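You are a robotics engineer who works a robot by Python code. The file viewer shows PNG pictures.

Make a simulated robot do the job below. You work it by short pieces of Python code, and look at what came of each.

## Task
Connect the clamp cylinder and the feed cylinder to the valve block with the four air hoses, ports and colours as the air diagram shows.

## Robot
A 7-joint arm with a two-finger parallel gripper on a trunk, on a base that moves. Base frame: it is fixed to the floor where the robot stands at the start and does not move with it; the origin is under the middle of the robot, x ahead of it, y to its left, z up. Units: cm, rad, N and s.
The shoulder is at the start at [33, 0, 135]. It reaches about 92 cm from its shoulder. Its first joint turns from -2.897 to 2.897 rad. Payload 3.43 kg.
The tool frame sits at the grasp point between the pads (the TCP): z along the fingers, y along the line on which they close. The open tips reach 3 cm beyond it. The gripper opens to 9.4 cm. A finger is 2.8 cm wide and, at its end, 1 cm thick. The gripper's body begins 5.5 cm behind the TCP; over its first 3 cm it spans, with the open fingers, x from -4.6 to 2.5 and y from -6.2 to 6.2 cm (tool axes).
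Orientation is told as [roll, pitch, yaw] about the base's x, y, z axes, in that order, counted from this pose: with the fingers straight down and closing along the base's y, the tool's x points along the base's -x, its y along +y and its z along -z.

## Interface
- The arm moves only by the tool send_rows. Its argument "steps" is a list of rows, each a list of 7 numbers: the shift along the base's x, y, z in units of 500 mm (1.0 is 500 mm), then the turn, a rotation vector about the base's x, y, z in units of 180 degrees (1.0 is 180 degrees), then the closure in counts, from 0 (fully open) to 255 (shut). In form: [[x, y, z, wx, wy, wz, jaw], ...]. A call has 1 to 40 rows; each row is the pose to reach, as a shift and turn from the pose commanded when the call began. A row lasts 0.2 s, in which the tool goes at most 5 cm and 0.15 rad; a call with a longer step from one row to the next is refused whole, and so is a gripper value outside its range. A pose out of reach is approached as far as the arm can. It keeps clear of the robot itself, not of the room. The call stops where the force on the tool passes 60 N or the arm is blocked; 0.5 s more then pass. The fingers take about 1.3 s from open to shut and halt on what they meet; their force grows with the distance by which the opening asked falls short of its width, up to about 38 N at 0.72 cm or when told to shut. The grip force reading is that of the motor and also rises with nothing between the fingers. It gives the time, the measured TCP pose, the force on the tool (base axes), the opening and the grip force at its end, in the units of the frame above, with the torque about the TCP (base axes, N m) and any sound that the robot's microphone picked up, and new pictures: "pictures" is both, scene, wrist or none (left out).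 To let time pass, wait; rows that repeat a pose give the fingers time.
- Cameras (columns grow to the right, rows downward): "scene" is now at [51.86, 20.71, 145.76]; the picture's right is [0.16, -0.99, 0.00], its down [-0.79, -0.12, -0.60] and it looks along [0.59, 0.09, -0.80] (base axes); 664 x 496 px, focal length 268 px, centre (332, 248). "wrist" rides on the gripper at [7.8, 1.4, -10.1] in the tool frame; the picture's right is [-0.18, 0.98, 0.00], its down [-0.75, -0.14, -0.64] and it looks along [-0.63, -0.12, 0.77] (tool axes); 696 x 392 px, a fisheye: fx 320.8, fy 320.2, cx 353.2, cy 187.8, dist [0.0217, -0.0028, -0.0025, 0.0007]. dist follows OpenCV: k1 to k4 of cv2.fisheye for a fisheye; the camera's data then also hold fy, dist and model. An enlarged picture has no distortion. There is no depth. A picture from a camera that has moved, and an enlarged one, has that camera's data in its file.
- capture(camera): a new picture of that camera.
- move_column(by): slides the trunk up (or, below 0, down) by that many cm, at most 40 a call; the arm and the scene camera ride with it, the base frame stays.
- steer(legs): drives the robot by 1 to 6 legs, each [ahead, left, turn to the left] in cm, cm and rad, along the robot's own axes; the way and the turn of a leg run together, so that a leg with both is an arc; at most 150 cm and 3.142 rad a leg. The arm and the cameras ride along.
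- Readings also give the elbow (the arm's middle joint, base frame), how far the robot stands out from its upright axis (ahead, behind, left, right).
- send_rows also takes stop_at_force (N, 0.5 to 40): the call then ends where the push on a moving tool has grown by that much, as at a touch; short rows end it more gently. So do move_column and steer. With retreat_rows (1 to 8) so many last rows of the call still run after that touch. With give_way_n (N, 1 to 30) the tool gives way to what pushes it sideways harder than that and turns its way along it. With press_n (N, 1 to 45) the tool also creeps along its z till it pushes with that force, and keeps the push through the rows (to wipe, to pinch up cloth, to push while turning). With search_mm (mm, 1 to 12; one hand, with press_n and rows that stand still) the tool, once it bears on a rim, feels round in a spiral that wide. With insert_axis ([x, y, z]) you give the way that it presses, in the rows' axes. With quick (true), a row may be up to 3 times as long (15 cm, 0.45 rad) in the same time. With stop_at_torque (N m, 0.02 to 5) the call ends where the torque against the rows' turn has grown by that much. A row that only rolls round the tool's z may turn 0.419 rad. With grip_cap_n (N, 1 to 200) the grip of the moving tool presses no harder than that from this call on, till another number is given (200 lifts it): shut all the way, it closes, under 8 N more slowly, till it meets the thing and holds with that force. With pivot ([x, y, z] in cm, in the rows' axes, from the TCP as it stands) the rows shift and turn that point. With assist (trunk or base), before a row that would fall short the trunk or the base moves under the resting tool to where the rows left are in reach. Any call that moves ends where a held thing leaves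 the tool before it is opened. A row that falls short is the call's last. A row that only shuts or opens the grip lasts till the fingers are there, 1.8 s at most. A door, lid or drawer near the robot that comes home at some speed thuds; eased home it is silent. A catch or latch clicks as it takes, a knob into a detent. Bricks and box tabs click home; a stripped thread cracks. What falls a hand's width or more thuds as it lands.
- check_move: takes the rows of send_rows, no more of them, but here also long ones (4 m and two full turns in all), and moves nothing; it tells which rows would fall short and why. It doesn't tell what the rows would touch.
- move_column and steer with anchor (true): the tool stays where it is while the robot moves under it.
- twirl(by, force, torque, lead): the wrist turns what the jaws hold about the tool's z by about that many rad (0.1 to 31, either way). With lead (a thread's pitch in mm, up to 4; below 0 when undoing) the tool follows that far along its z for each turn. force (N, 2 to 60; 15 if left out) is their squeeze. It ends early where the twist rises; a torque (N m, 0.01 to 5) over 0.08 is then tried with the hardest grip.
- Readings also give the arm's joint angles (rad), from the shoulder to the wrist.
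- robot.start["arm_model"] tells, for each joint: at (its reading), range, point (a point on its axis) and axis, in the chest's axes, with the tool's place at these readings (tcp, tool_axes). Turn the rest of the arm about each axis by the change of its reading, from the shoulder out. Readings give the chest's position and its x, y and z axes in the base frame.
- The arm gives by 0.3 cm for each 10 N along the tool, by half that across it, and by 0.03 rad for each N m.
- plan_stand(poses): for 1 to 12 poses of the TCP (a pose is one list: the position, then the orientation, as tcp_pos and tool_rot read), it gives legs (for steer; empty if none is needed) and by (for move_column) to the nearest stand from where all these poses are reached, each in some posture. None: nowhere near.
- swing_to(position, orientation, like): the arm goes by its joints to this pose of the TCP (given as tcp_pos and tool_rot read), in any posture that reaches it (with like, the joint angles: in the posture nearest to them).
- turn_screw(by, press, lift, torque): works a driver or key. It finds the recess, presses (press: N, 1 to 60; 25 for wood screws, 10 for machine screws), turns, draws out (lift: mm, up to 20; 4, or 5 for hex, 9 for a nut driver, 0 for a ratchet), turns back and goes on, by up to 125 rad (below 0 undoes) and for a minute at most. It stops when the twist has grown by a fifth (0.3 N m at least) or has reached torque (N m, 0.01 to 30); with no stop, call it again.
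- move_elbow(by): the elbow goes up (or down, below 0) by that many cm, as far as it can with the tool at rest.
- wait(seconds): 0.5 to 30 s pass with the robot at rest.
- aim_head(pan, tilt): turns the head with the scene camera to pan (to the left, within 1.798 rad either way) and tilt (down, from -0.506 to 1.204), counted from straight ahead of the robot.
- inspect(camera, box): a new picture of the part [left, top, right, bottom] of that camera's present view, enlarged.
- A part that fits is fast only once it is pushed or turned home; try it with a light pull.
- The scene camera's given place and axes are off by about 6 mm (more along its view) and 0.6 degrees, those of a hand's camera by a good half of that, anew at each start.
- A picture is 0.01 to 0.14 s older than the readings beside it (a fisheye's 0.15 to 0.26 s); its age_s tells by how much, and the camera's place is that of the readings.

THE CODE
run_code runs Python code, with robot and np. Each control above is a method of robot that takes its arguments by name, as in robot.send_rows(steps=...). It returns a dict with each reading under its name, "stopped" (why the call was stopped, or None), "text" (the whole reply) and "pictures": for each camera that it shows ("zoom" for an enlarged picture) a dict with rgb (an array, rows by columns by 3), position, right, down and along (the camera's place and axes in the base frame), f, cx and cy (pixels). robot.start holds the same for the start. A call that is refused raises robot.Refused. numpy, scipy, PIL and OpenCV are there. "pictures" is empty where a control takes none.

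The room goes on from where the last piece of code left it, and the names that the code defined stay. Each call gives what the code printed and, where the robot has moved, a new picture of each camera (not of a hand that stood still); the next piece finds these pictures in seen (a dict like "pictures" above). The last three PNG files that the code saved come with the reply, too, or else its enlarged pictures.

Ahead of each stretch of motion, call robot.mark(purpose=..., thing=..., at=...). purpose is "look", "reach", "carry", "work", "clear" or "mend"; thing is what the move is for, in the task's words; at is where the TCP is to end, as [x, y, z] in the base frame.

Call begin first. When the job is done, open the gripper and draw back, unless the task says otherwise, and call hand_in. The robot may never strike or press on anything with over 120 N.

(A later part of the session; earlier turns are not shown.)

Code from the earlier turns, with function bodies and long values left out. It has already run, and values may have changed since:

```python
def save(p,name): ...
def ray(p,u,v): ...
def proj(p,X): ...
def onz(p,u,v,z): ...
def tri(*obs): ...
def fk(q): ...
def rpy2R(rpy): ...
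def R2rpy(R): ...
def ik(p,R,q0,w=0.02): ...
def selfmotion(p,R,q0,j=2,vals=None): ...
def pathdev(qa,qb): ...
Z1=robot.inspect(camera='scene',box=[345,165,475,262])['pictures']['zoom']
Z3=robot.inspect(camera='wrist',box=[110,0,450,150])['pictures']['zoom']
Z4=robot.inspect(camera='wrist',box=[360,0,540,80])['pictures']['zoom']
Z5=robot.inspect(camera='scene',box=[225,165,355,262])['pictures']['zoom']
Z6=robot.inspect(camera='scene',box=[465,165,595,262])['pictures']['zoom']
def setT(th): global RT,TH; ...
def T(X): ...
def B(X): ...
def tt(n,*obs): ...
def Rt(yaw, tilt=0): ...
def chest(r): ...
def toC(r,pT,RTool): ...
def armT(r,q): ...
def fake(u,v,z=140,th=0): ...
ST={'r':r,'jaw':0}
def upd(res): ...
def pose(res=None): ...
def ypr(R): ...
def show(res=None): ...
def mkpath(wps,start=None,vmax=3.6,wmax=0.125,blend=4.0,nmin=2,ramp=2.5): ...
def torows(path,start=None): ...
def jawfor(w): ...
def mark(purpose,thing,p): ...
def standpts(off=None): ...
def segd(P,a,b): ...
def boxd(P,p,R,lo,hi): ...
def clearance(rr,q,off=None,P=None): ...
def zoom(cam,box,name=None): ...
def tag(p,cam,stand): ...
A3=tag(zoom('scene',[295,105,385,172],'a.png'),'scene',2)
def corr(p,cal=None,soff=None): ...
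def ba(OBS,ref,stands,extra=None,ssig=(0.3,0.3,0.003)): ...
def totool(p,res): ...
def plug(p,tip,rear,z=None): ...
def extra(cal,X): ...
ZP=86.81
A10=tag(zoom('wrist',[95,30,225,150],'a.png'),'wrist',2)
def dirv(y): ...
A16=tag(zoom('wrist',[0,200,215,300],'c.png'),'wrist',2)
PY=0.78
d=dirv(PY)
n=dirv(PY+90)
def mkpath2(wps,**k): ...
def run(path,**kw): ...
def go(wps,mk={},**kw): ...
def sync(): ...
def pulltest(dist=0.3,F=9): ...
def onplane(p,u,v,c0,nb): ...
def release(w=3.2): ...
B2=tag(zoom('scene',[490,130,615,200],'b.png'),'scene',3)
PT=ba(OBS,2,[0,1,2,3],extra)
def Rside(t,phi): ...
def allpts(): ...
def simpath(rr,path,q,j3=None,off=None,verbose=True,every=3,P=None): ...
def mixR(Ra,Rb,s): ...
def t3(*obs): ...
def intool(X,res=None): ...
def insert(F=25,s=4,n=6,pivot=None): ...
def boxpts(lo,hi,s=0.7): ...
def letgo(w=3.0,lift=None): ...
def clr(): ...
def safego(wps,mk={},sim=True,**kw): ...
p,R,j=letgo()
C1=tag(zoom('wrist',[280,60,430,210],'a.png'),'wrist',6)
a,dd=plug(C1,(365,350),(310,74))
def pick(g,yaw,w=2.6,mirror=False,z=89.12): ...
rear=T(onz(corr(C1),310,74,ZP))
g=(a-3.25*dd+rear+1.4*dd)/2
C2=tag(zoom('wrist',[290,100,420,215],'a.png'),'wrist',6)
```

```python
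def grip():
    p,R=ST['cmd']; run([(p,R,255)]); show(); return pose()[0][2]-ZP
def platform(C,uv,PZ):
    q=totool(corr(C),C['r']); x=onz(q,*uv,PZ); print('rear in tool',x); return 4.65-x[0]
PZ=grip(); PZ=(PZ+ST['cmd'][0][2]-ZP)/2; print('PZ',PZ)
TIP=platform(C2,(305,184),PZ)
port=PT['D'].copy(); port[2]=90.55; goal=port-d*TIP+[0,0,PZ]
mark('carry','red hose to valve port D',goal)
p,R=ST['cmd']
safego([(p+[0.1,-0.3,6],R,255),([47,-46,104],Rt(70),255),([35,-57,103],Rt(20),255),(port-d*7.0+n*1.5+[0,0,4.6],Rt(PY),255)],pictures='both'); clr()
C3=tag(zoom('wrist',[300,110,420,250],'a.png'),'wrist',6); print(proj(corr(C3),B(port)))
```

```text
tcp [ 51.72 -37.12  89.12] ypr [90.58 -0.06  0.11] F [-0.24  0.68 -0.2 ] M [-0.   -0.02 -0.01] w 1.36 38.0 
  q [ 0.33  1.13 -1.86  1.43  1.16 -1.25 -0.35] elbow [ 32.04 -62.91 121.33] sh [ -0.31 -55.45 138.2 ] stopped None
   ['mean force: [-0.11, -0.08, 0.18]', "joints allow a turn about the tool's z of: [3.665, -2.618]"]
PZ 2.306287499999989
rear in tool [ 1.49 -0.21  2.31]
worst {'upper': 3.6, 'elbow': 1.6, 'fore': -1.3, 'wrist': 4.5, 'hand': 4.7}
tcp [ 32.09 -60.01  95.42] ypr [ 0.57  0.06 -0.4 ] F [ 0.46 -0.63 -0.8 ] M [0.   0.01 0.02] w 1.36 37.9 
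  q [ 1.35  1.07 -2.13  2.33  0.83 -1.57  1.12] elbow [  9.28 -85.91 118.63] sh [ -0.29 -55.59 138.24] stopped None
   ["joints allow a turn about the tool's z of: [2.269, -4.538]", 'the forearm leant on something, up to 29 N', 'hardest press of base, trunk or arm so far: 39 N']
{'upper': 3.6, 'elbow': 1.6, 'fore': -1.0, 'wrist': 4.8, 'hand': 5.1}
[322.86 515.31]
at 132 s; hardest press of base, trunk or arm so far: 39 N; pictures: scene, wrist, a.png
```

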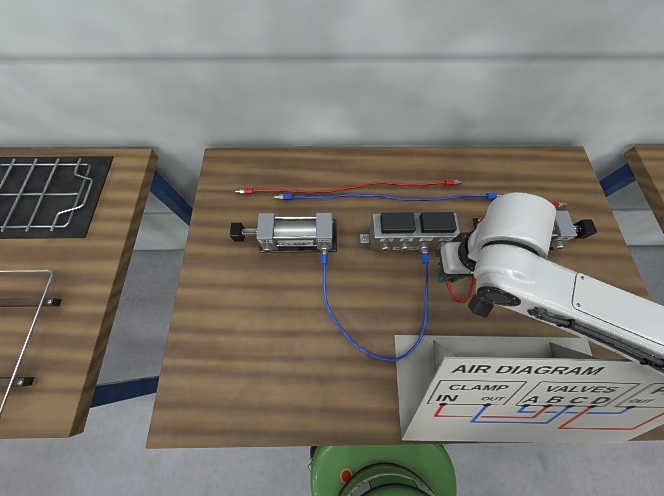

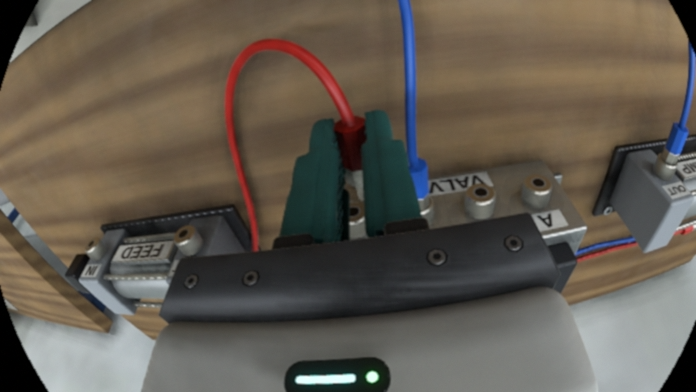

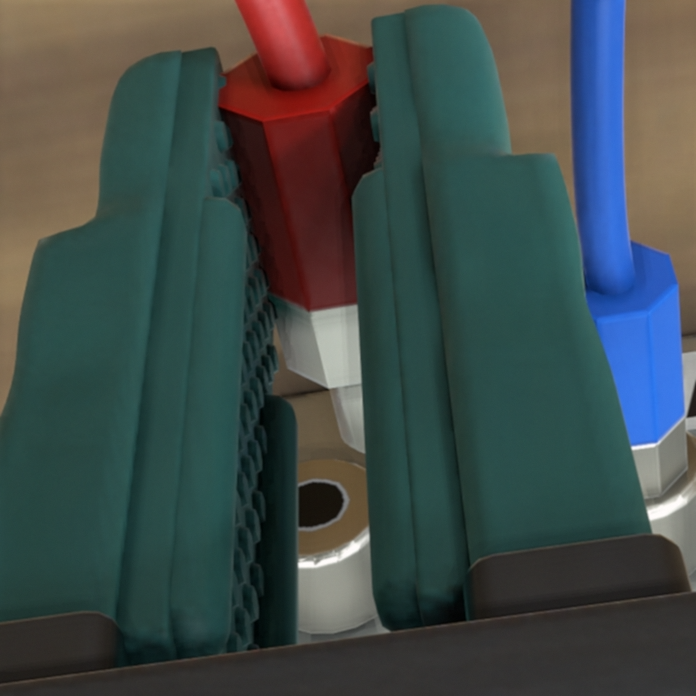

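```python
mark('mend','forearm off the air diagram stand',pose()[0])
pc,Rc=toC(ST['r'],*pose())
for qq,e in selfmotion(pc,Rc,np.array(ST['r']['joint angles']),2,[-2.2,-2.3,-2.4,-2.5]): print(qq,round(e,2),armT(ST['r'],qq)[3],{k:round(float(v),1) for k,v in clearance(ST['r'],qq,P=allpts()).items()})
upd(robot.move_elbow(by=13)); show(); clr(); sync()
def simworst(rr,path,q):
    worst={}; q=np.array(q,float); P=allpts()
    for i,(p,R,j) in enumerate(path):
        pc,Rc=toC(rr,p,R); q,e=ik(pc,Rc,q)
        for k,v in clearance(rr,q,P=P).items(): worst[k]=min(worst.get(k,99),round(float(v),1))
    return worst
def safego(wps,mk={},lim=3.0,skip=(),sim=True,**kw):
    pth=mkpath2(wps,**mk)
    w=simworst(ST['r'],pth,ST['r']['joint angles']); print('clear',w)
    if min(v for k,v in w.items() if k not in skip)<lim: raise RuntimeError('too close')
    c=robot.check_move(steps=torows(pth,ST['cmd']))['text']
    if 'every row is in reach' not in c: raise RuntimeError(c)
    res=run(pth,**kw); show(); return res
```

```text
[ 1.26  1.23 -2.2   2.34  0.88 -1.41  1.24] 0.0 [ 13.04 -87.26 123.84] {'upper': 6.4, 'elbow': 4.4, 'fore': 2.7, 'wrist': 4.7, 'hand': 5.2}
[ 1.14  1.42 -2.3   2.34  0.91 -1.2   1.38] 0.0 [ 17.34 -87.39 130.11] {'upper': 12.1, 'elbow': 10.1, 'fore': 4.5, 'wrist': 4.5, 'hand': 5.2}
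[ 1.03  1.56 -2.4   2.34  0.91 -1.03  1.5 ] 0.0 [ 20.9  -86.07 135.02] {'upper': 17.4, 'elbow': 15.4, 'fore': 4.4, 'wrist': 4.4, 'hand': 5.2}
[ 0.93  1.67 -2.5   2.34  0.89 -0.88  1.61] 0.0 [ 23.82 -84.   138.84] {'upper': 20.7, 'elbow': 19.7, 'fore': 4.4, 'wrist': 4.4, 'hand': 5.2}
tcp [ 31.9  -59.8   95.32] ypr [ 0.57  0.06 -0.23] F [ 0.07  0.29 -0.1 ] M [0.01 0.02 0.03] w 1.36 37.6 
  q [ 1.11  1.46 -2.33  2.35  0.91 -1.15  1.42] elbow [ 18.41 -87.16 131.82] sh [ -0.28 -55.68 138.02] stopped None
   ['the forearm leant on something, up to 29 N', 'hardest press of base, trunk or arm so far: 40 N']
{'upper': 13.5, 'elbow': 11.5, 'fore': 4.1, 'wrist': 4.1, 'hand': 5.0}
at 133 s; hardest press of base, trunk or arm so far: 40 N; pictures: scene, wrist
```

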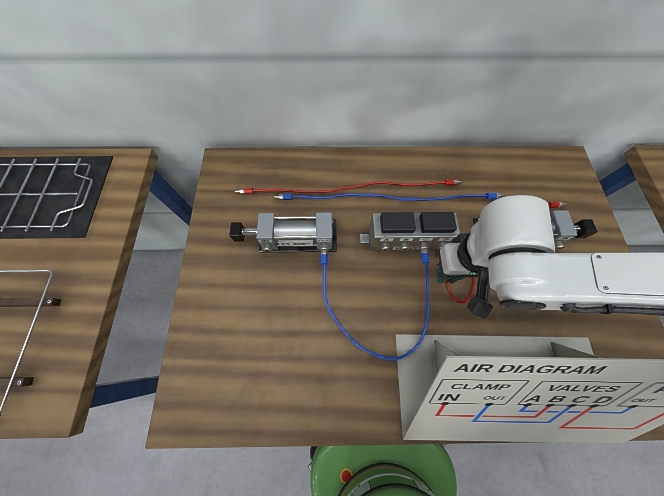

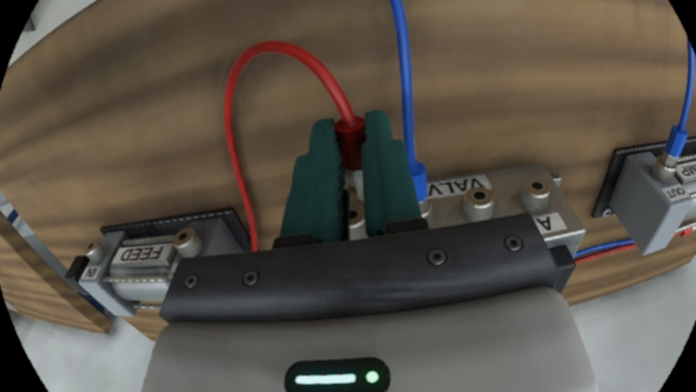

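```python
C4=tag(zoom('wrist',[300,110,420,250],'a.png'),'wrist',6); print(proj(corr(C4),B(port)))
C5=tag(zoom('scene',[385,310,664,460],'b.png'),'scene',6)
C6=tag(zoom('wrist',[70,215,215,290],'c.png'),'wrist',6)
```

```text
[313.21 524.81]
at 133 s; hardest press of base, trunk or arm so far: 40 N; pictures: a.png, b.png, c.png
```

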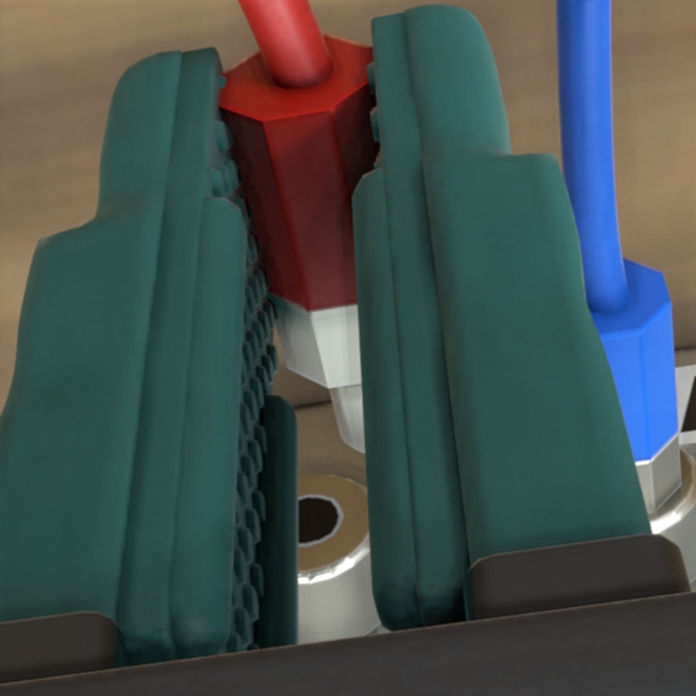

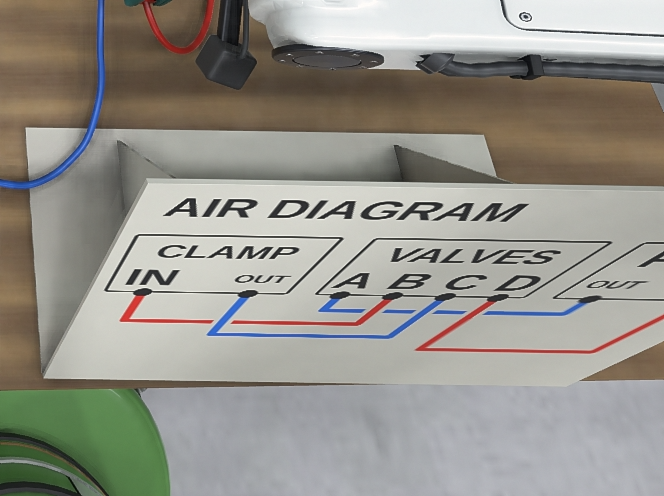

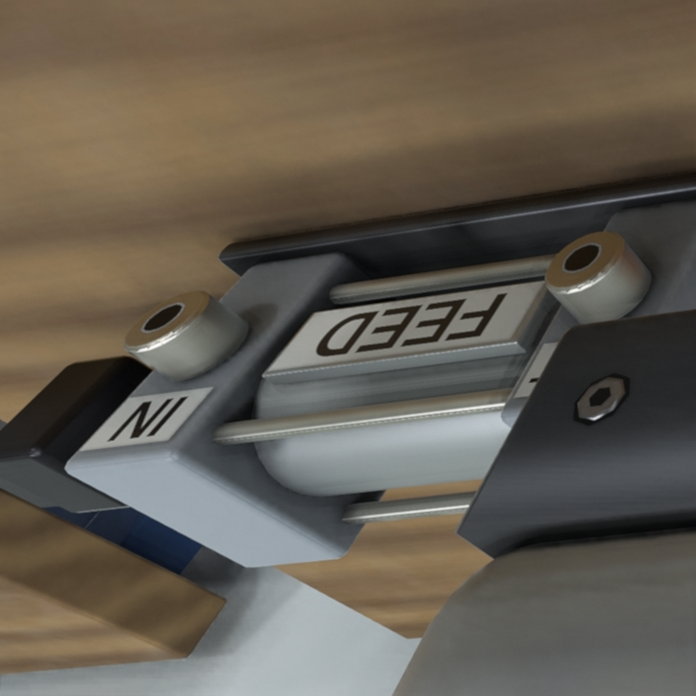

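```python
for uv in ((26,128),(484,135),(44,378),(571,386)): print(T(onz(corr(C5),*uv,86.3)))
print('FI',t3((B2,458,326),(C6,163,317)),'FO',t3((B2,166,328),(C6,582,257),(A16,199,93)))
print('D',T(onz(corr(C4),311,520,90.5)))
def lineup(port,TIP,PZ,R,gap=0.45,**kw):
    goal=port-d*TIP+[0,0,PZ]
    safego([(goal-d*1.6+[0,0,0.2],R,255),(goal-d*gap,R,255)],mk=dict(vmax=1.5,ramp=2),**kw); return goal
port[1]-=0.02
goal=lineup(port,TIP,PZ,Rt(PY)); clr(); print(goal)
mark('work','red hose plug into valve port D',goal+d*1.4)
insert(pivot=d*TIP+np.array([0,0,-PZ])); clr()
C7=tag(zoom('wrist',[310,110,420,220],'a.png'),'wrist',6)
```

```text
[ 20.52 -50.12  86.3 ]
[ 20.02 -91.74  86.3 ]
[  1.39 -49.96  86.3 ]
[  0.93 -92.14  86.3 ]
FI (array([ 38.91, -87.88,  90.63]), [0.04, 0.04]) FO (array([ 38.85, -75.18,  90.53]), [0.04, 0.07, 0.07])
D [ 38.64 -61.39  90.5 ]
clear {'upper': 12.8, 'elbow': 10.8, 'fore': 4.2, 'wrist': 4.2, 'hand': 5.2}
tcp [ 35.02 -61.68  92.7 ] ypr [ 0.63 -0.23  0.23] F [ 0.08  1.12 -0.7 ] M [ 0.01 -0.02  0.03] w 1.36 37.8 
  q [ 1.09  1.43 -2.32  2.2   0.96 -1.08  1.31] elbow [ 18.95 -86.41 130.54] sh [ -0.29 -55.68 138.04] stopped None
   ["joints allow a turn about the tool's z of: [2.618, -4.538]", 'hardest press of base, trunk or arm so far: 40 N']
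{'upper': 12.6, 'elbow': 10.6, 'fore': 6.1, 'wrist': 6.6, 'hand': 9.0}
[ 35.53 -61.43  92.86]
tcp [ 36.91 -61.28  93.  ] ypr [ 0.97 -1.03  0.11] F [-3.47 -0.66  0.4 ] M [0.   0.   0.02] w 1.35 37.7 
  q [ 1.05  1.43 -2.28  2.15  1.04 -1.09  1.26] elbow [ 20.28 -85.77 130.66] sh [ -0.28 -55.67 138.05] stopped stopped in row 6: it sank and bears again, or is held from two sides; the commanded pose is now the measured one
   ['mean force: [-8.33, -1.78, 0.73]', "joints allow a turn about the tool's z of: [2.618, -4.363]", 'the tool went since the first touch: [1.31, 0.56, 0.18]', 'heard: snap', 'hardest press of base, trunk or arm so far: 40 N', 'stopped in row 6: it sank and bears again, or is held from two sides; the commanded pose is now the measured one']
{'upper': 12.8, 'elbow': 10.8, 'fore': 8.1, 'wrist': 9.0, 'hand': 10.7}
at 140 s; hardest press of base, trunk or arm so far: 40 N; pictures: scene, wrist, a.png
```

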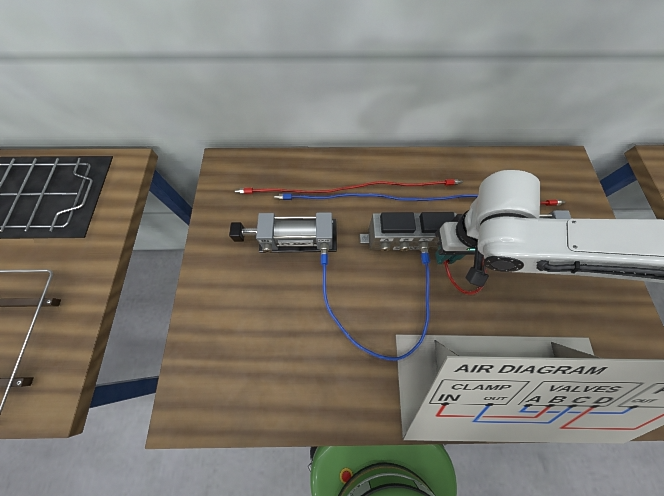

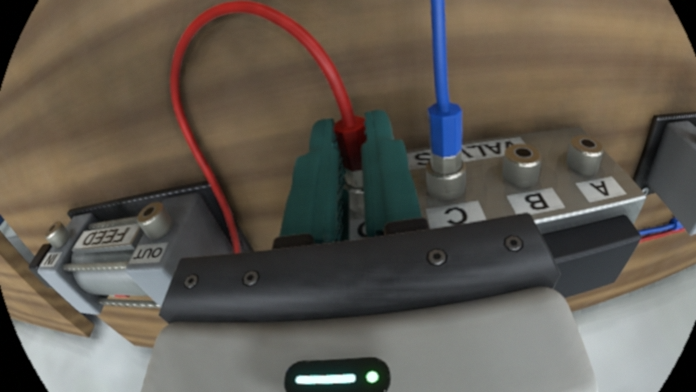

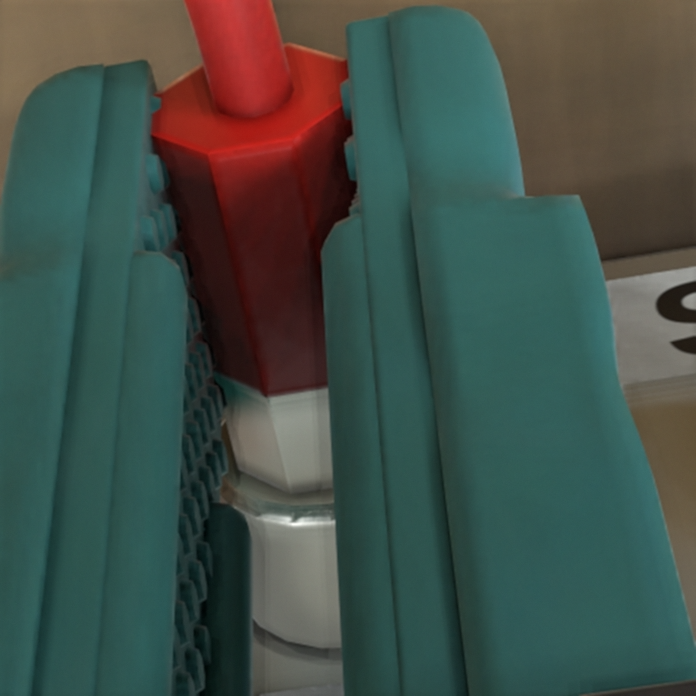

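```python
STAND=np.array([-14.4,-3.5])
mark('work','light pull on the red plug in port D',pose()[0])
pulltest(0.33,10)
C8=tag(zoom('scene',[525,185,585,230],'b.png'),'scene',6)
```

```text
tcp [ 36.89 -61.27  92.98] ypr [ 0.86 -0.74  0.23] F [ 7.23  0.01 -2.3 ] M [ 0.03 -0.14  0.  ] w 1.35 38.0 
  q [ 1.06  1.43 -2.28  2.15  1.02 -1.09  1.26] elbow [ 19.89 -86.09 130.52] sh [ -0.26 -55.68 138.03] stopped None
   ["joints allow a turn about the tool's z of: [2.618, -4.538]", 'hardest press of base, trunk or arm so far: 40 N']
moved [-0.02  0.   -0.02]
at 142 s; hardest press of base, trunk or arm so far: 40 N; pictures: scene, wrist, b.png
```

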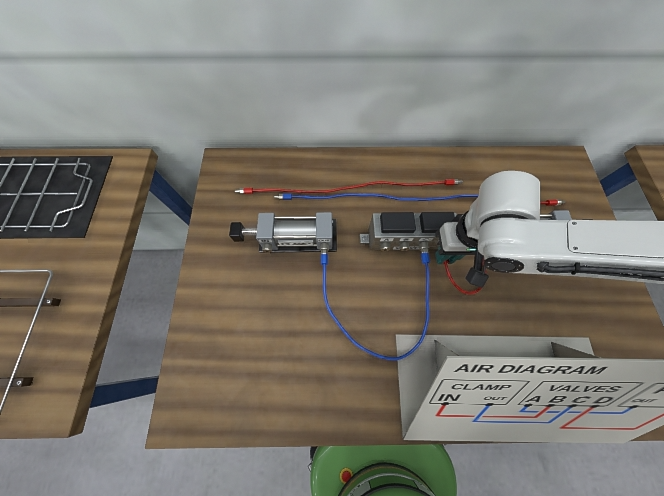

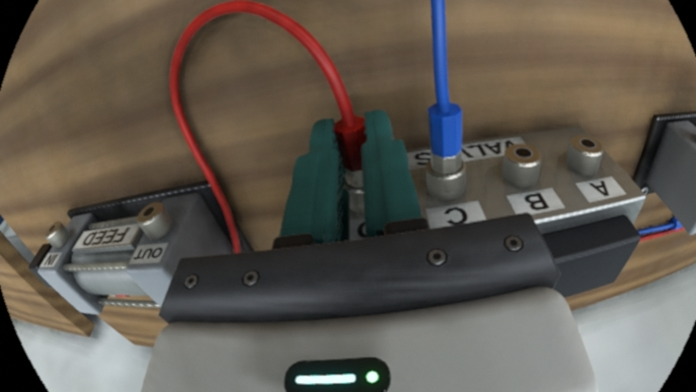

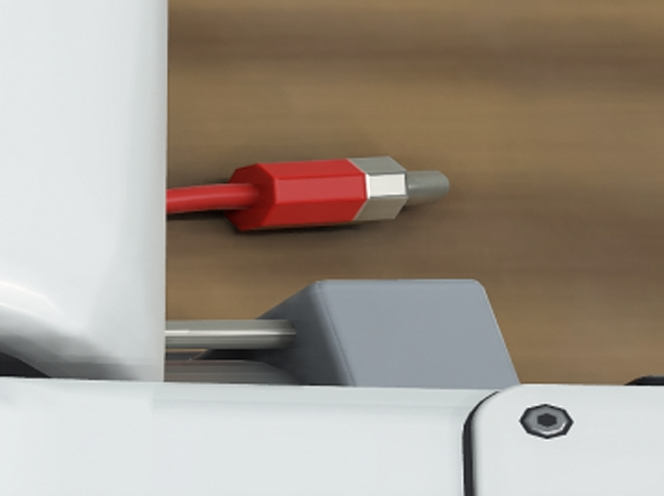

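```python
a,dd=plug(C8,(445,183),(250,198)); yaw=np.degrees(np.arctan2(dd[1],dd[0])); g=a-3.25*dd; g[2]=89.1
q0=np.array(ST['r']['joint angles'])
for sh in ((-0.26,-55.7,138),(-4,-68,138),(-6,-75,138)):
    rr=fake(*sh); print(sh)
    for p_,y_ in ((g,yaw),([31.8,-86.4,95.2],0.8),([35.5,-87.9,92.9],0.8),([31.8,-73.7,95.2],0.8)):
        pc,Rc=toC(rr,p_,Rt(y_)); q1,e=ik(pc,Rc,q0+[0,0,0,0,0,0,-np.radians(y_)])
        for qq,e in selfmotion(pc,Rc,q1,2,[-2.0,-2.3]): print('  ',np.array(p_),qq,round(e,2),armT(rr,qq)[3],{k:round(float(v),1) for k,v in clearance(rr,qq,P=allpts()).items() if v<10})
```

```text
tip [ 53.61 -96.83  86.81] rear [ 53.19 -92.1   86.81] len 4.75 yaw -84.9
(-0.26, -55.7, 138)
   [ 53.32 -93.59  89.1 ] [ 0.77  1.24 -2.    0.53  1.77 -1.07  1.26] 0.0 [ 26.92 -77.39 124.63] {'upper': 9.9, 'elbow': 8.3}
   [ 53.32 -93.59  89.1 ] [ 0.67  1.27 -2.3   0.39  2.16 -1.03  1.15] 0.02 [ 28.72 -74.96 124.7 ] {'elbow': 9.6}
   [ 31.8 -86.4  95.2] [ 1.69  1.26 -2.    1.99  1.1  -1.33  0.42] 0.0 [ -0.98 -90.66 125.09] {'fore': 1.8, 'wrist': 7.9, 'hand': 5.4}
   [ 31.8 -86.4  95.2] [ 1.49  1.61 -2.3   2.    1.26 -0.9   0.6 ] 0.0 [  5.52 -92.52 137.05] {'fore': 5.7, 'wrist': 7.0, 'hand': 5.4}
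   [ 35.5 -87.9  92.9] [ 1.57  1.25 -2.    1.82  1.14 -1.26  0.37] 0.0 [  3.24 -90.46 125.01] {'fore': 1.8, 'hand': 9.7}
   [ 35.5 -87.9  92.9] [ 1.39  1.56 -2.3   1.83  1.33 -0.87  0.52] 0.0 [  9.1  -91.67 135.18] {'fore': 6.9, 'hand': 9.7}
   [ 31.8 -73.7  95.2] [ 1.68  1.   -2.    2.21  0.87 -1.62  0.64] 0.0 [ -0.1  -86.21 116.6 ] {'elbow': 8.3, 'fore': -2.0, 'wrist': 6.7, 'hand': 5.4}
   [ 31.8 -73.7  95.2] [ 1.4   1.52 -2.3   2.23  1.03 -1.05  0.98] 0.0 [  8.63 -91.63 133.63] {'fore': 4.6, 'wrist': 5.3, 'hand': 5.4}
(-4, -68, 138)
   [ 53.32 -93.59  89.1 ] [ 0.79  1.28 -2.    0.96  1.56 -1.06  1.72] 0.0 [ 23.09 -90.48 125.82] {'upper': 9.3, 'elbow': 7.3}
   [ 53.32 -93.59  89.1 ] [ 0.69  1.4  -2.3   0.95  1.9  -0.89  1.68] 0.0 [ 25.56 -88.98 129.4 ] {}
   [ 31.8 -86.4  95.2] [ 1.52  1.15 -2.    2.12  0.99 -1.46  0.72] 0.0 [   1.22 -100.93  121.35] {'fore': 0.3, 'wrist': 6.4, 'hand': 5.4}
   [ 31.8 -86.4  95.2] [ 1.29  1.57 -2.3   2.13  1.13 -0.97  0.97] 0.0 [   9.09 -102.82  135.61] {'fore': 4.9, 'wrist': 5.4, 'hand': 5.4}
   [ 35.5 -87.9  92.9] [ 1.41  1.18 -2.    1.95  1.04 -1.35  0.68] 0.0 [   4.88 -100.63  122.35] {'elbow': 9.2, 'fore': 0.5, 'wrist': 9.6, 'hand': 9.7}
   [ 35.5 -87.9  92.9] [ 1.2   1.54 -2.3   1.96  1.2  -0.92  0.88] 0.0 [  11.82 -101.54  134.29] {'fore': 6.5, 'wrist': 8.7, 'hand': 9.7}
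   [ 31.8 -73.7  95.2] [ 1.35  0.97 -2.    2.23  0.85 -1.65  0.98] 0.0 [  5.92 -96.16 115.71] {'upper': 5.2, 'elbow': 3.2, 'fore': -2.7, 'wrist': 5.4, 'hand': 5.4}
   [ 31.8 -73.7  95.2] [ 1.06  1.51 -2.3   2.25  1.01 -1.07  1.34] 0.0 [ 16.36 -98.85 133.26] {'fore': 4.5, 'wrist': 4.5, 'hand': 5.4}
(-6, -75, 138)
   [ 53.32 -93.59  89.1 ] [ 0.7   1.28 -2.    1.02  1.53 -1.06  1.87] 0.0 [ 22.99 -95.   125.86] {'upper': 9.4, 'elbow': 7.5}
   [ 53.32 -93.59  89.1 ] [ 0.6   1.41 -2.3   1.    1.86 -0.88  1.84] 0.0 [ 25.44 -93.21 129.78] {}
   [ 31.8 -86.4  95.2] [ 1.36  1.12 -2.    2.14  0.96 -1.49  0.89] 0.0 [   4.21 -106.25  120.46] {'fore': 0.1, 'wrist': 5.6, 'hand': 5.4}
   [ 31.8 -86.4  95.2] [ 1.12  1.56 -2.3   2.16  1.11 -0.99  1.17] 0.0 [  12.62 -107.17  135.25] {'fore': 4.8, 'wrist': 4.8, 'hand': 5.4}
   [ 35.5 -87.9  92.9] [ 1.26  1.16 -2.    1.97  1.01 -1.38  0.84] 0.0 [   7.35 -105.73  121.71] {'fore': 1.5, 'wrist': 8.8, 'hand': 9.7}
   [ 35.5 -87.9  92.9] [ 1.06  1.53 -2.3   1.99  1.18 -0.94  1.06] 0.0 [  14.6  -105.8   134.03] {'fore': 6.8, 'wrist': 8.0, 'hand': 9.7}
   [ 31.8 -73.7  95.2] [ 1.09  1.05 -2.    2.19  0.91 -1.56  1.2 ] 0.0 [  11.56 -101.27  118.26] {'upper': 5.4, 'elbow': 3.4, 'fore': -0.8, 'wrist': 4.7, 'hand': 5.4}
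   [ 31.8 -73.7  95.2] [ 0.83  1.54 -2.3   2.2   1.06 -1.03  1.52] 0.0 [  20.96 -100.46  134.32] {'fore': 4.4, 'wrist': 4.4, 'hand': 5.4}
at 142 s; hardest press of base, trunk or arm so far: 40 N; pictures: none, as the robot has not moved
```

```python
mark('clear','red hose plug in port D',[38,-64,103])
p,R,j=letgo()
mark('reach','near red hose, right plug',g)
safego([(p+[-0.2,0,4.5],R,j),([40,-69,104],Rt(-25),j),([52,-90,102],Rt(yaw+8),j),(g+[0,0,7.5],Rt(yaw),j)],pictures='both'); clr()
C9=tag(zoom('wrist',[280,40,430,190],'a.png'),'wrist',6)
```

```text
clear {'upper': 12.8, 'elbow': 10.8, 'fore': 8.5, 'wrist': 9.2, 'hand': 10.0}
tcp [ 53.03 -93.6   96.58] ypr [-84.86  -0.46   0.  ] F [ 0.26 -1.   -0.4 ] M [-0.01 -0.02  0.  ] w 2.94 0.2 
  q [ 0.98  1.38 -1.92  0.97  1.61 -1.18  1.49] elbow [ 22.52 -83.6  129.49] sh [ -0.44 -55.51 137.85] stopped None
   ["joints allow a turn about the tool's z of: [1.571, -4.363]", 'hardest press of base, trunk or arm so far: 40 N']
{'upper': 12.6, 'elbow': 10.6, 'fore': 13.6, 'wrist': 31.1, 'hand': 28.9}
at 147 s; hardest press of base, trunk or arm so far: 40 N; pictures: scene, wrist, a.png
```

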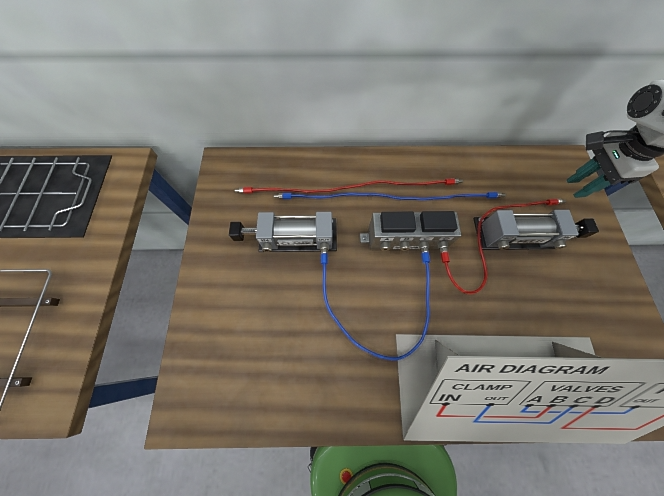

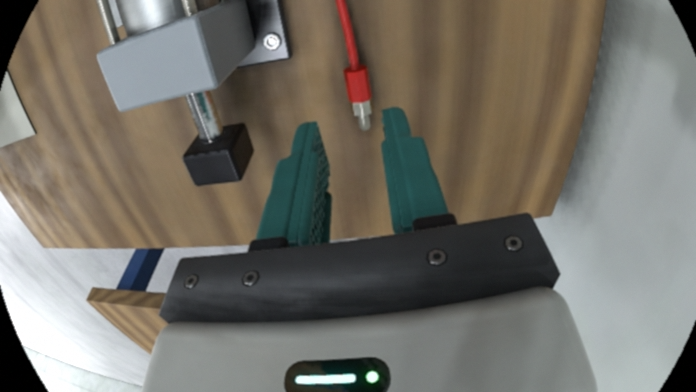

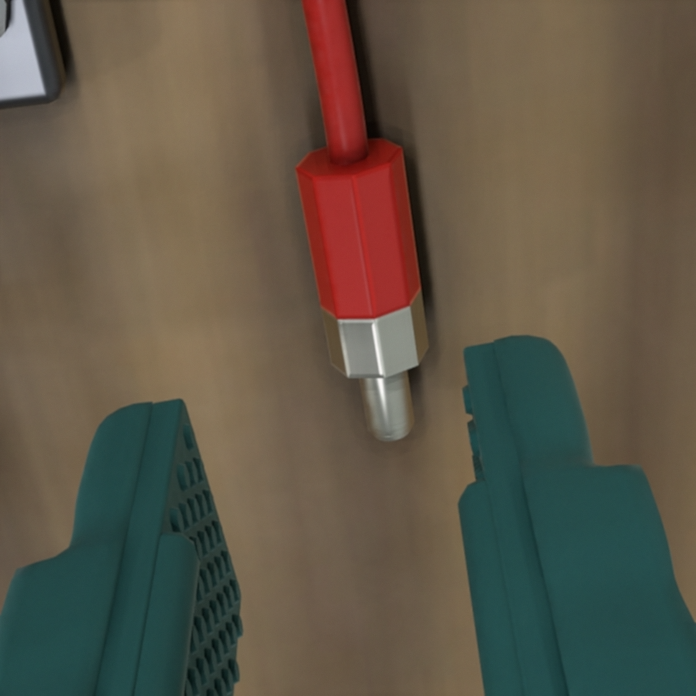

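```python
a,dd=plug(C9,(391,428),(349,157),z=86.85); rear=T(onz(corr(C9),349,157,86.85)); g=(a-3.25*dd+rear+1.4*dd)/2; yaw=np.degrees(np.arctan2(dd[1],dd[0])); print(g,yaw)
pick(g,yaw,w=2.9); clr()
C10=tag(zoom('wrist',[290,100,420,215],'a.png'),'wrist',6)
PZ=grip(); PZ=(PZ+ST['cmd'][0][2]-ZP)/2; print('PZ',PZ)
C11=tag(zoom('wrist',[290,100,420,215],'b.png'),'wrist',6)
```

```text
tip [ 53.44 -96.69  86.85] rear [ 53.17 -92.24  86.85] len 4.45 yaw -86.5
[ 53.25 -93.54  86.85] -86.54567832960478
clear {'upper': 9.5, 'elbow': 7.6, 'fore': 10.6, 'wrist': 31.3, 'hand': 28.7}
tcp [ 53.26 -93.74  90.05] ypr [-86.69  -0.4    0.06] F [-0.27  0.17 -0.3 ] M [ 0.03 -0.02  0.03] w 2.94 0.2 
  q [ 0.83  1.24 -1.89  0.62  1.64 -1.12  1.34] elbow [ 25.6  -78.66 124.81] sh [ -0.38 -55.62 138.01] stopped None
   ["joints allow a turn about the tool's z of: [1.571, -4.363]", 'hardest press of base, trunk or arm so far: 40 N']
tcp [ 53.18 -93.45  89.06] ypr [-86.57  -0.4    0.06] F [ 0.12  0.48 -0.4 ] M [-0.02  0.    0.02] w 2.94 0.0 
  q [ 0.78  1.22 -1.88  0.52  1.66 -1.11  1.29] elbow [ 26.68 -77.14 123.99] sh [ -0.38 -55.58 138.12] stopped None
   ["joints allow a turn about the tool's z of: [1.745, -4.189]", 'hardest press of base, trunk or arm so far: 40 N']
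{'upper': 9.4, 'elbow': 7.7, 'fore': 10.7, 'wrist': 31.3, 'hand': 28.4}
tcp [ 53.1  -93.69  89.2 ] ypr [-86.63   0.06  -0.23] F [0.76 0.94 0.4 ] M [-0.01 -0.02  0.  ] w 1.44 38.0 
  q [ 0.8   1.22 -1.9   0.57  1.65 -1.1   1.32] elbow [ 26.12 -78.05 124.47] sh [ -0.4  -55.59 138.12] stopped None
   ['mean force: [0.21, 0.15, 0.21]', "joints allow a turn about the tool's z of: [1.745, -4.189]", 'hardest press of base, trunk or arm so far: 40 N']
PZ 2.36057499999999
at 151 s; hardest press of base, trunk or arm so far: 40 N; pictures: scene, wrist, a.png, b.png
```

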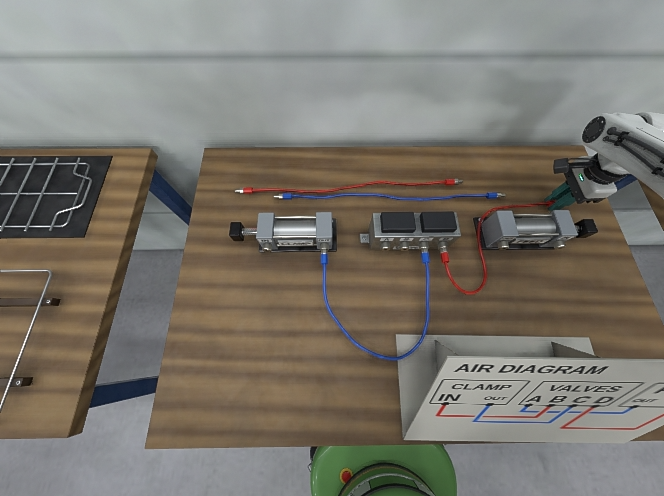

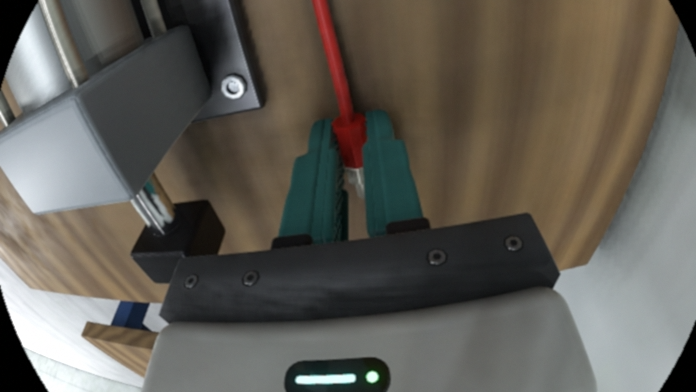

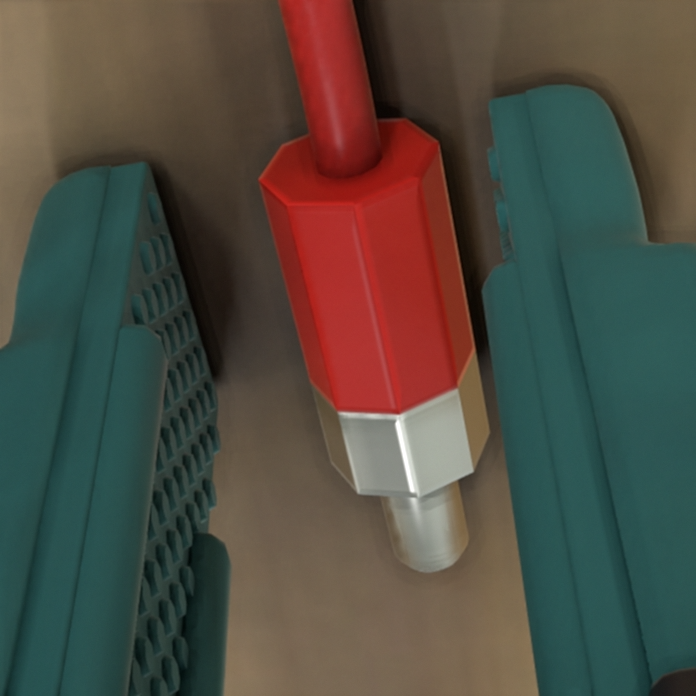

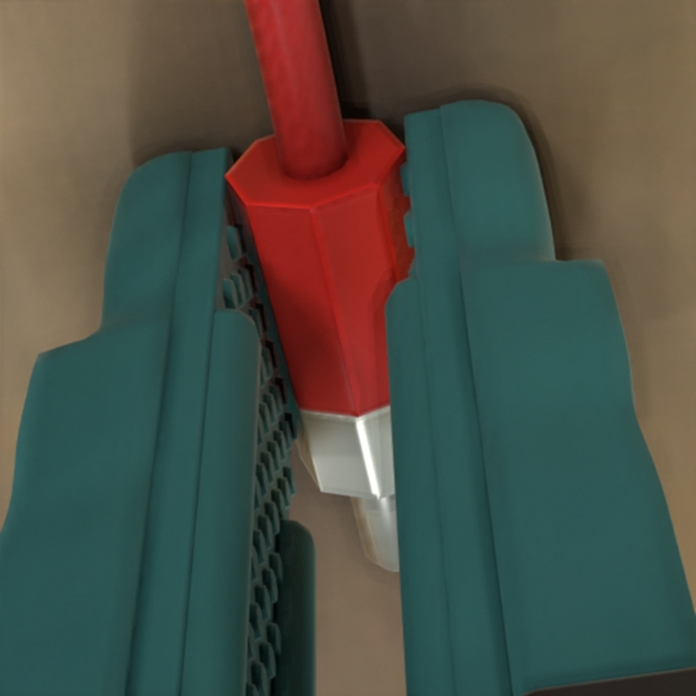

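```python
TIP=platform(C11,(316,164),PZ-0.05); PZ-=0.05
PT['FI']=np.array([38.98,-88.0,90.6]); port=PT['FI'].copy(); goal=port-d*TIP+[0,0,PZ]
mark('carry','red hose to the feed IN port',goal)
p,R=ST['cmd']
safego([(p+[-0.3,0,7],R,255),([47,-92,109],Rt(-60),255),([33.5,-87,105],Rt(-3),255)],pictures='both'); clr()
```

```text
rear in tool [ 1.49 -0.07  2.31]
clear {'upper': 9.6, 'elbow': 7.8, 'fore': 10.8, 'wrist': 12.1, 'hand': 6.7}
tcp [ 33.34 -86.97 104.76] ypr [-3.15  0.06 -0.06] F [ 0.36 -0.2  -0.4 ] M [ 0.01 -0.05 -0.03] w 1.44 37.7 
  q [ 1.58  1.64 -2.02  2.08  1.4  -1.14  0.57] elbow [  2.48 -92.66 139.46] sh [ -0.36 -55.48 138.69] stopped None
   ["joints allow a turn about the tool's z of: [2.443, -3.491]", 'hardest press of base, trunk or arm so far: 40 N']
{'upper': 24.8, 'elbow': 22.8, 'fore': 13.2, 'wrist': 11.9, 'hand': 6.6}
at 155 s; hardest press of base, trunk or arm so far: 40 N; pictures: scene, wrist
```

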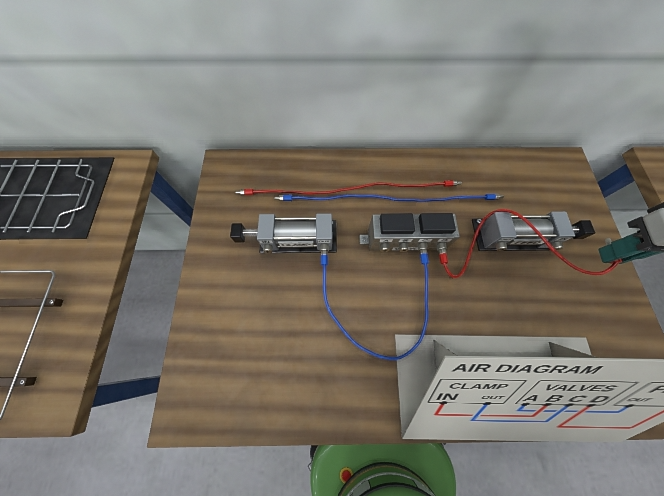

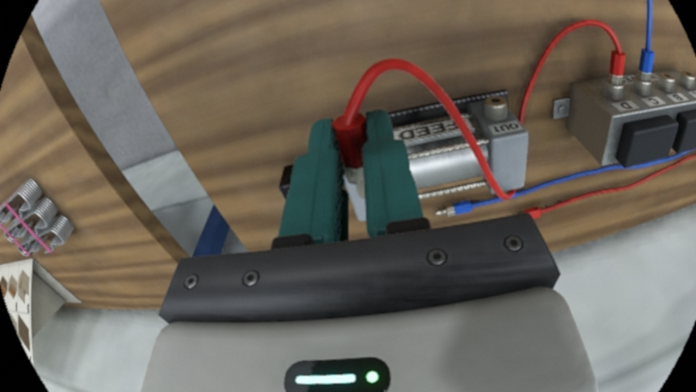

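```python
C12=tag(zoom('scene',[430,190,630,300],'a.png'),'scene',6)
C13=tag(zoom('wrist',[440,70,580,220],'b.png'),'wrist',6)
```

```text
at 155 s; hardest press of base, trunk or arm so far: 40 N; pictures: a.png, b.png
```

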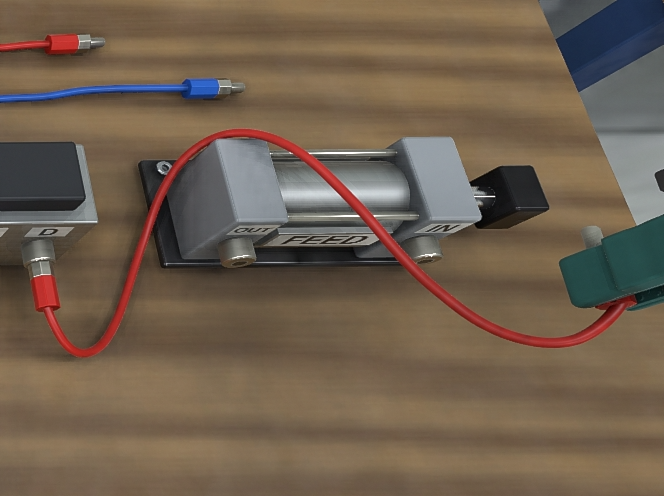

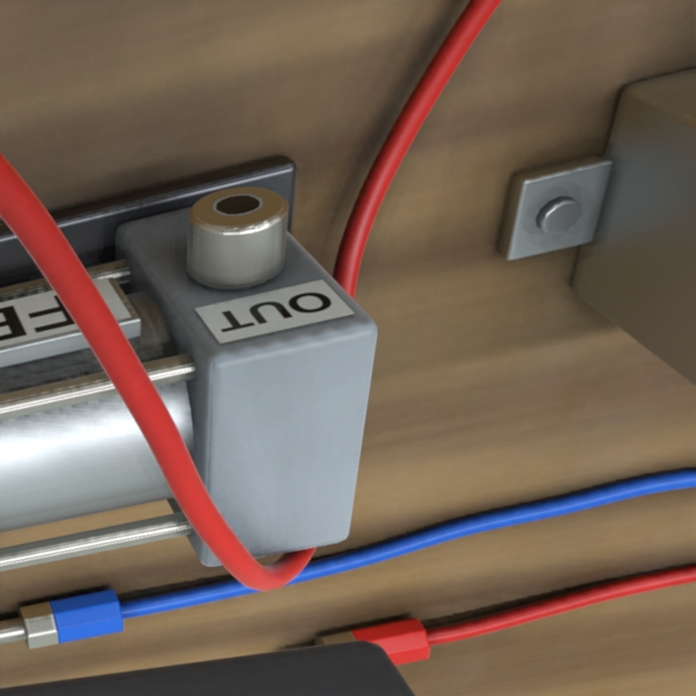

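```python
mark('mend','red hose off the feed cylinder',[37,-79,120])
safego([([37,-79,120],Rt(-10),255)],mk=dict(vmax=2.5),pictures='both'); clr()
```

```text
clear {'upper': 25.0, 'elbow': 23.0, 'fore': 13.6, 'wrist': 12.1, 'hand': 6.8}
tcp [ 37.13 -78.92 120.06] ypr [-9.74 -0.11  0.17] F [-0.05 -0.61 -0.8 ] M [ 0.   -0.02  0.02] w 1.44 38.1 
  q [ 1.5   1.85 -1.7   2.21  1.73 -1.3   0.84] elbow [  5.59 -90.9  148.74] sh [ -0.37 -55.47 138.74] stopped None
   ["joints allow a turn about the tool's z of: [2.094, -3.84]", 'hardest press of base, trunk or arm so far: 40 N']
{'upper': 25.5, 'elbow': 30.2, 'fore': 27.5, 'wrist': 22.6, 'hand': 19.4}
at 157 s; hardest press of base, trunk or arm so far: 40 N; pictures: scene, wrist
```

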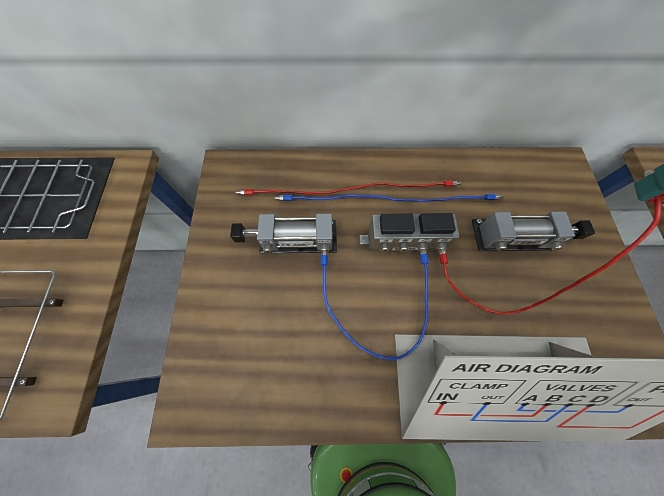

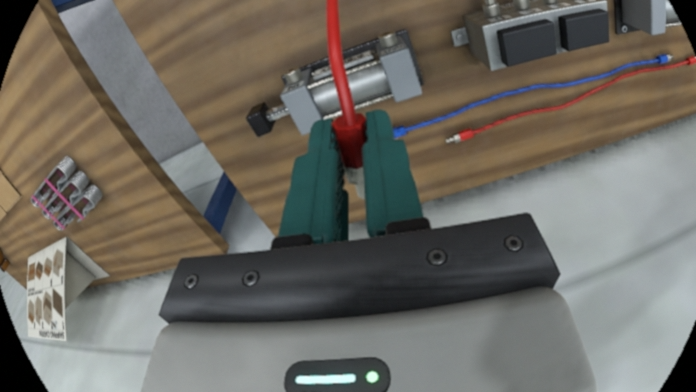

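```python
mark('carry','red hose to the feed IN port',goal)
safego([([34,-85,105],Rt(PY-2),255),(port-d*6.0+n*1.5+[0,0,4.6],Rt(PY),255)],lim=4.0,pictures='both'); clr()
C14=tag(zoom('wrist',[300,110,420,250],'a.png'),'wrist',6); print(proj(corr(C14),B(port)))
```

```text
clear {'upper': 18.5, 'elbow': 16.5, 'fore': 5.3, 'wrist': 8.5, 'hand': 6.3}
tcp [ 33.   -86.63  95.31] ypr [ 0.69  0.17 -0.29] F [0.1 0.8 0.9] M [ 0.01 -0.    0.  ] w 1.44 38.0 
  q [ 1.54  1.49 -2.18  1.96  1.22 -1.05  0.53] elbow [  3.69 -92.31 133.13] sh [ -0.29 -55.55 138.45] stopped None
   ["joints allow a turn about the tool's z of: [3.316, -3.665]", 'hardest press of base, trunk or arm so far: 40 N']
{'upper': 18.6, 'elbow': 16.6, 'fore': 5.3, 'wrist': 8.3, 'hand': 6.3}
[302.1  479.74]
at 161 s; hardest press of base, trunk or arm so far: 40 N; pictures: scene, wrist, a.png
```

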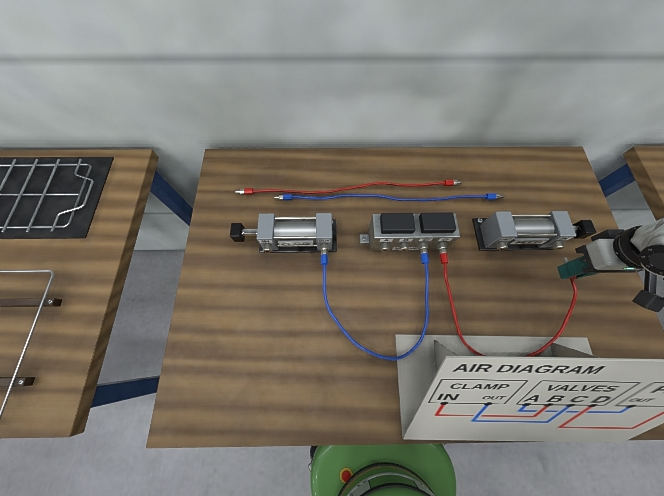

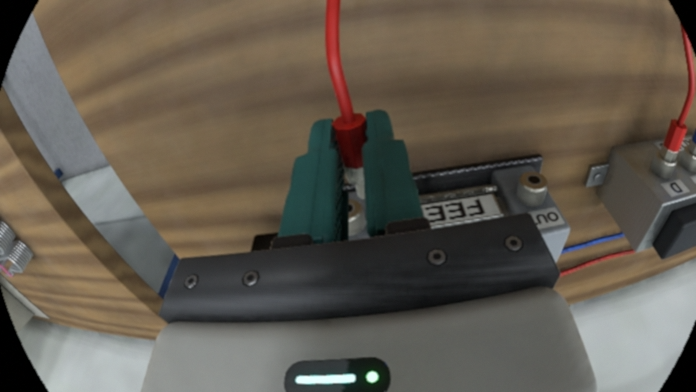

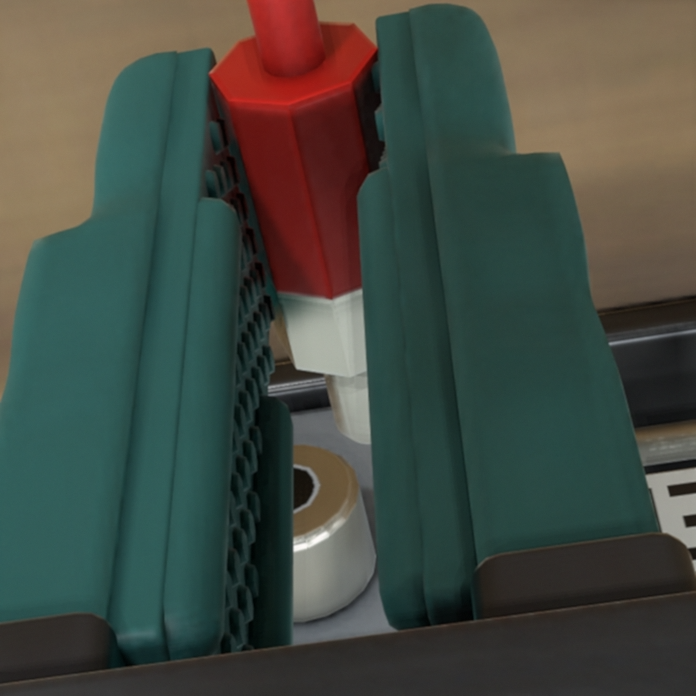

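```python
seenp=T(onz(corr(C14),285,489,90.55)); print(seenp)
C15=tag(zoom('wrist',[500,155,565,220],'b.png'),'wrist',6)
port=np.array([39.0,(seenp[1]*0.8+0.2*-88.1),90.6])
goal=lineup(port,TIP,PZ,Rt(PY),lim=3.5); clr(); print(goal)
mark('work','red hose plug into the feed IN port',goal+d*1.4)
insert(pivot=d*TIP+np.array([0,0,-PZ])); clr()
C16=tag(zoom('wrist',[310,110,420,220],'a.png'),'wrist',6)
```

```text
[ 39.16 -88.27  90.55]
clear {'upper': 15.8, 'elbow': 13.8, 'fore': 4.6, 'wrist': 8.4, 'hand': 6.5}
tcp [ 35.42 -88.23  92.87] ypr [ 0.69  0.17 -0.29] F [-0.37 -1.04  0.2 ] M [-0.01 -0.04 -0.01] w 1.44 38.2 
  q [ 1.48  1.43 -2.17  1.81  1.25 -1.03  0.46] elbow [  6.03 -91.75 131.19] sh [ -0.3  -55.55 138.45] stopped None
   ["joints allow a turn about the tool's z of: [3.316, -3.491]", 'hardest press of base, trunk or arm so far: 40 N']
{'upper': 15.7, 'elbow': 13.7, 'fore': 5.0, 'wrist': 10.6, 'hand': 9.6}
[ 35.84 -88.28  92.91]
tcp [ 37.32 -88.24  92.94] ypr [ 0.69 -1.15  0.29] F [-3.04 -0.98  0.2 ] M [-0.02 -0.01 -0.01] w 1.44 38.0 
  q [ 1.42  1.42 -2.14  1.74  1.3  -1.07  0.42] elbow [  8.04 -90.85 130.81] sh [ -0.29 -55.54 138.45] stopped stopped in row 6: it sank and bears again, or is held from two sides; the commanded pose is now the measured one
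   ['mean force: [-6.22, -2.6, -0.11]', "joints allow a turn about the tool's z of: [3.316, -3.491]", 'the tool went since the first touch: [0.95, 0.26, 0.02]', 'heard: snap', 'hardest press of base, trunk or arm so far: 40 N', 'stopped in row 6: it sank and bears again, or is held from two sides; the commanded pose is now the measured one']
{'upper': 14.4, 'elbow': 12.4, 'fore': 6.2, 'wrist': 13.4, 'hand': 11.7}
at 167 s; hardest press of base, trunk or arm so far: 40 N; pictures: scene, wrist, b.png, a.png
```

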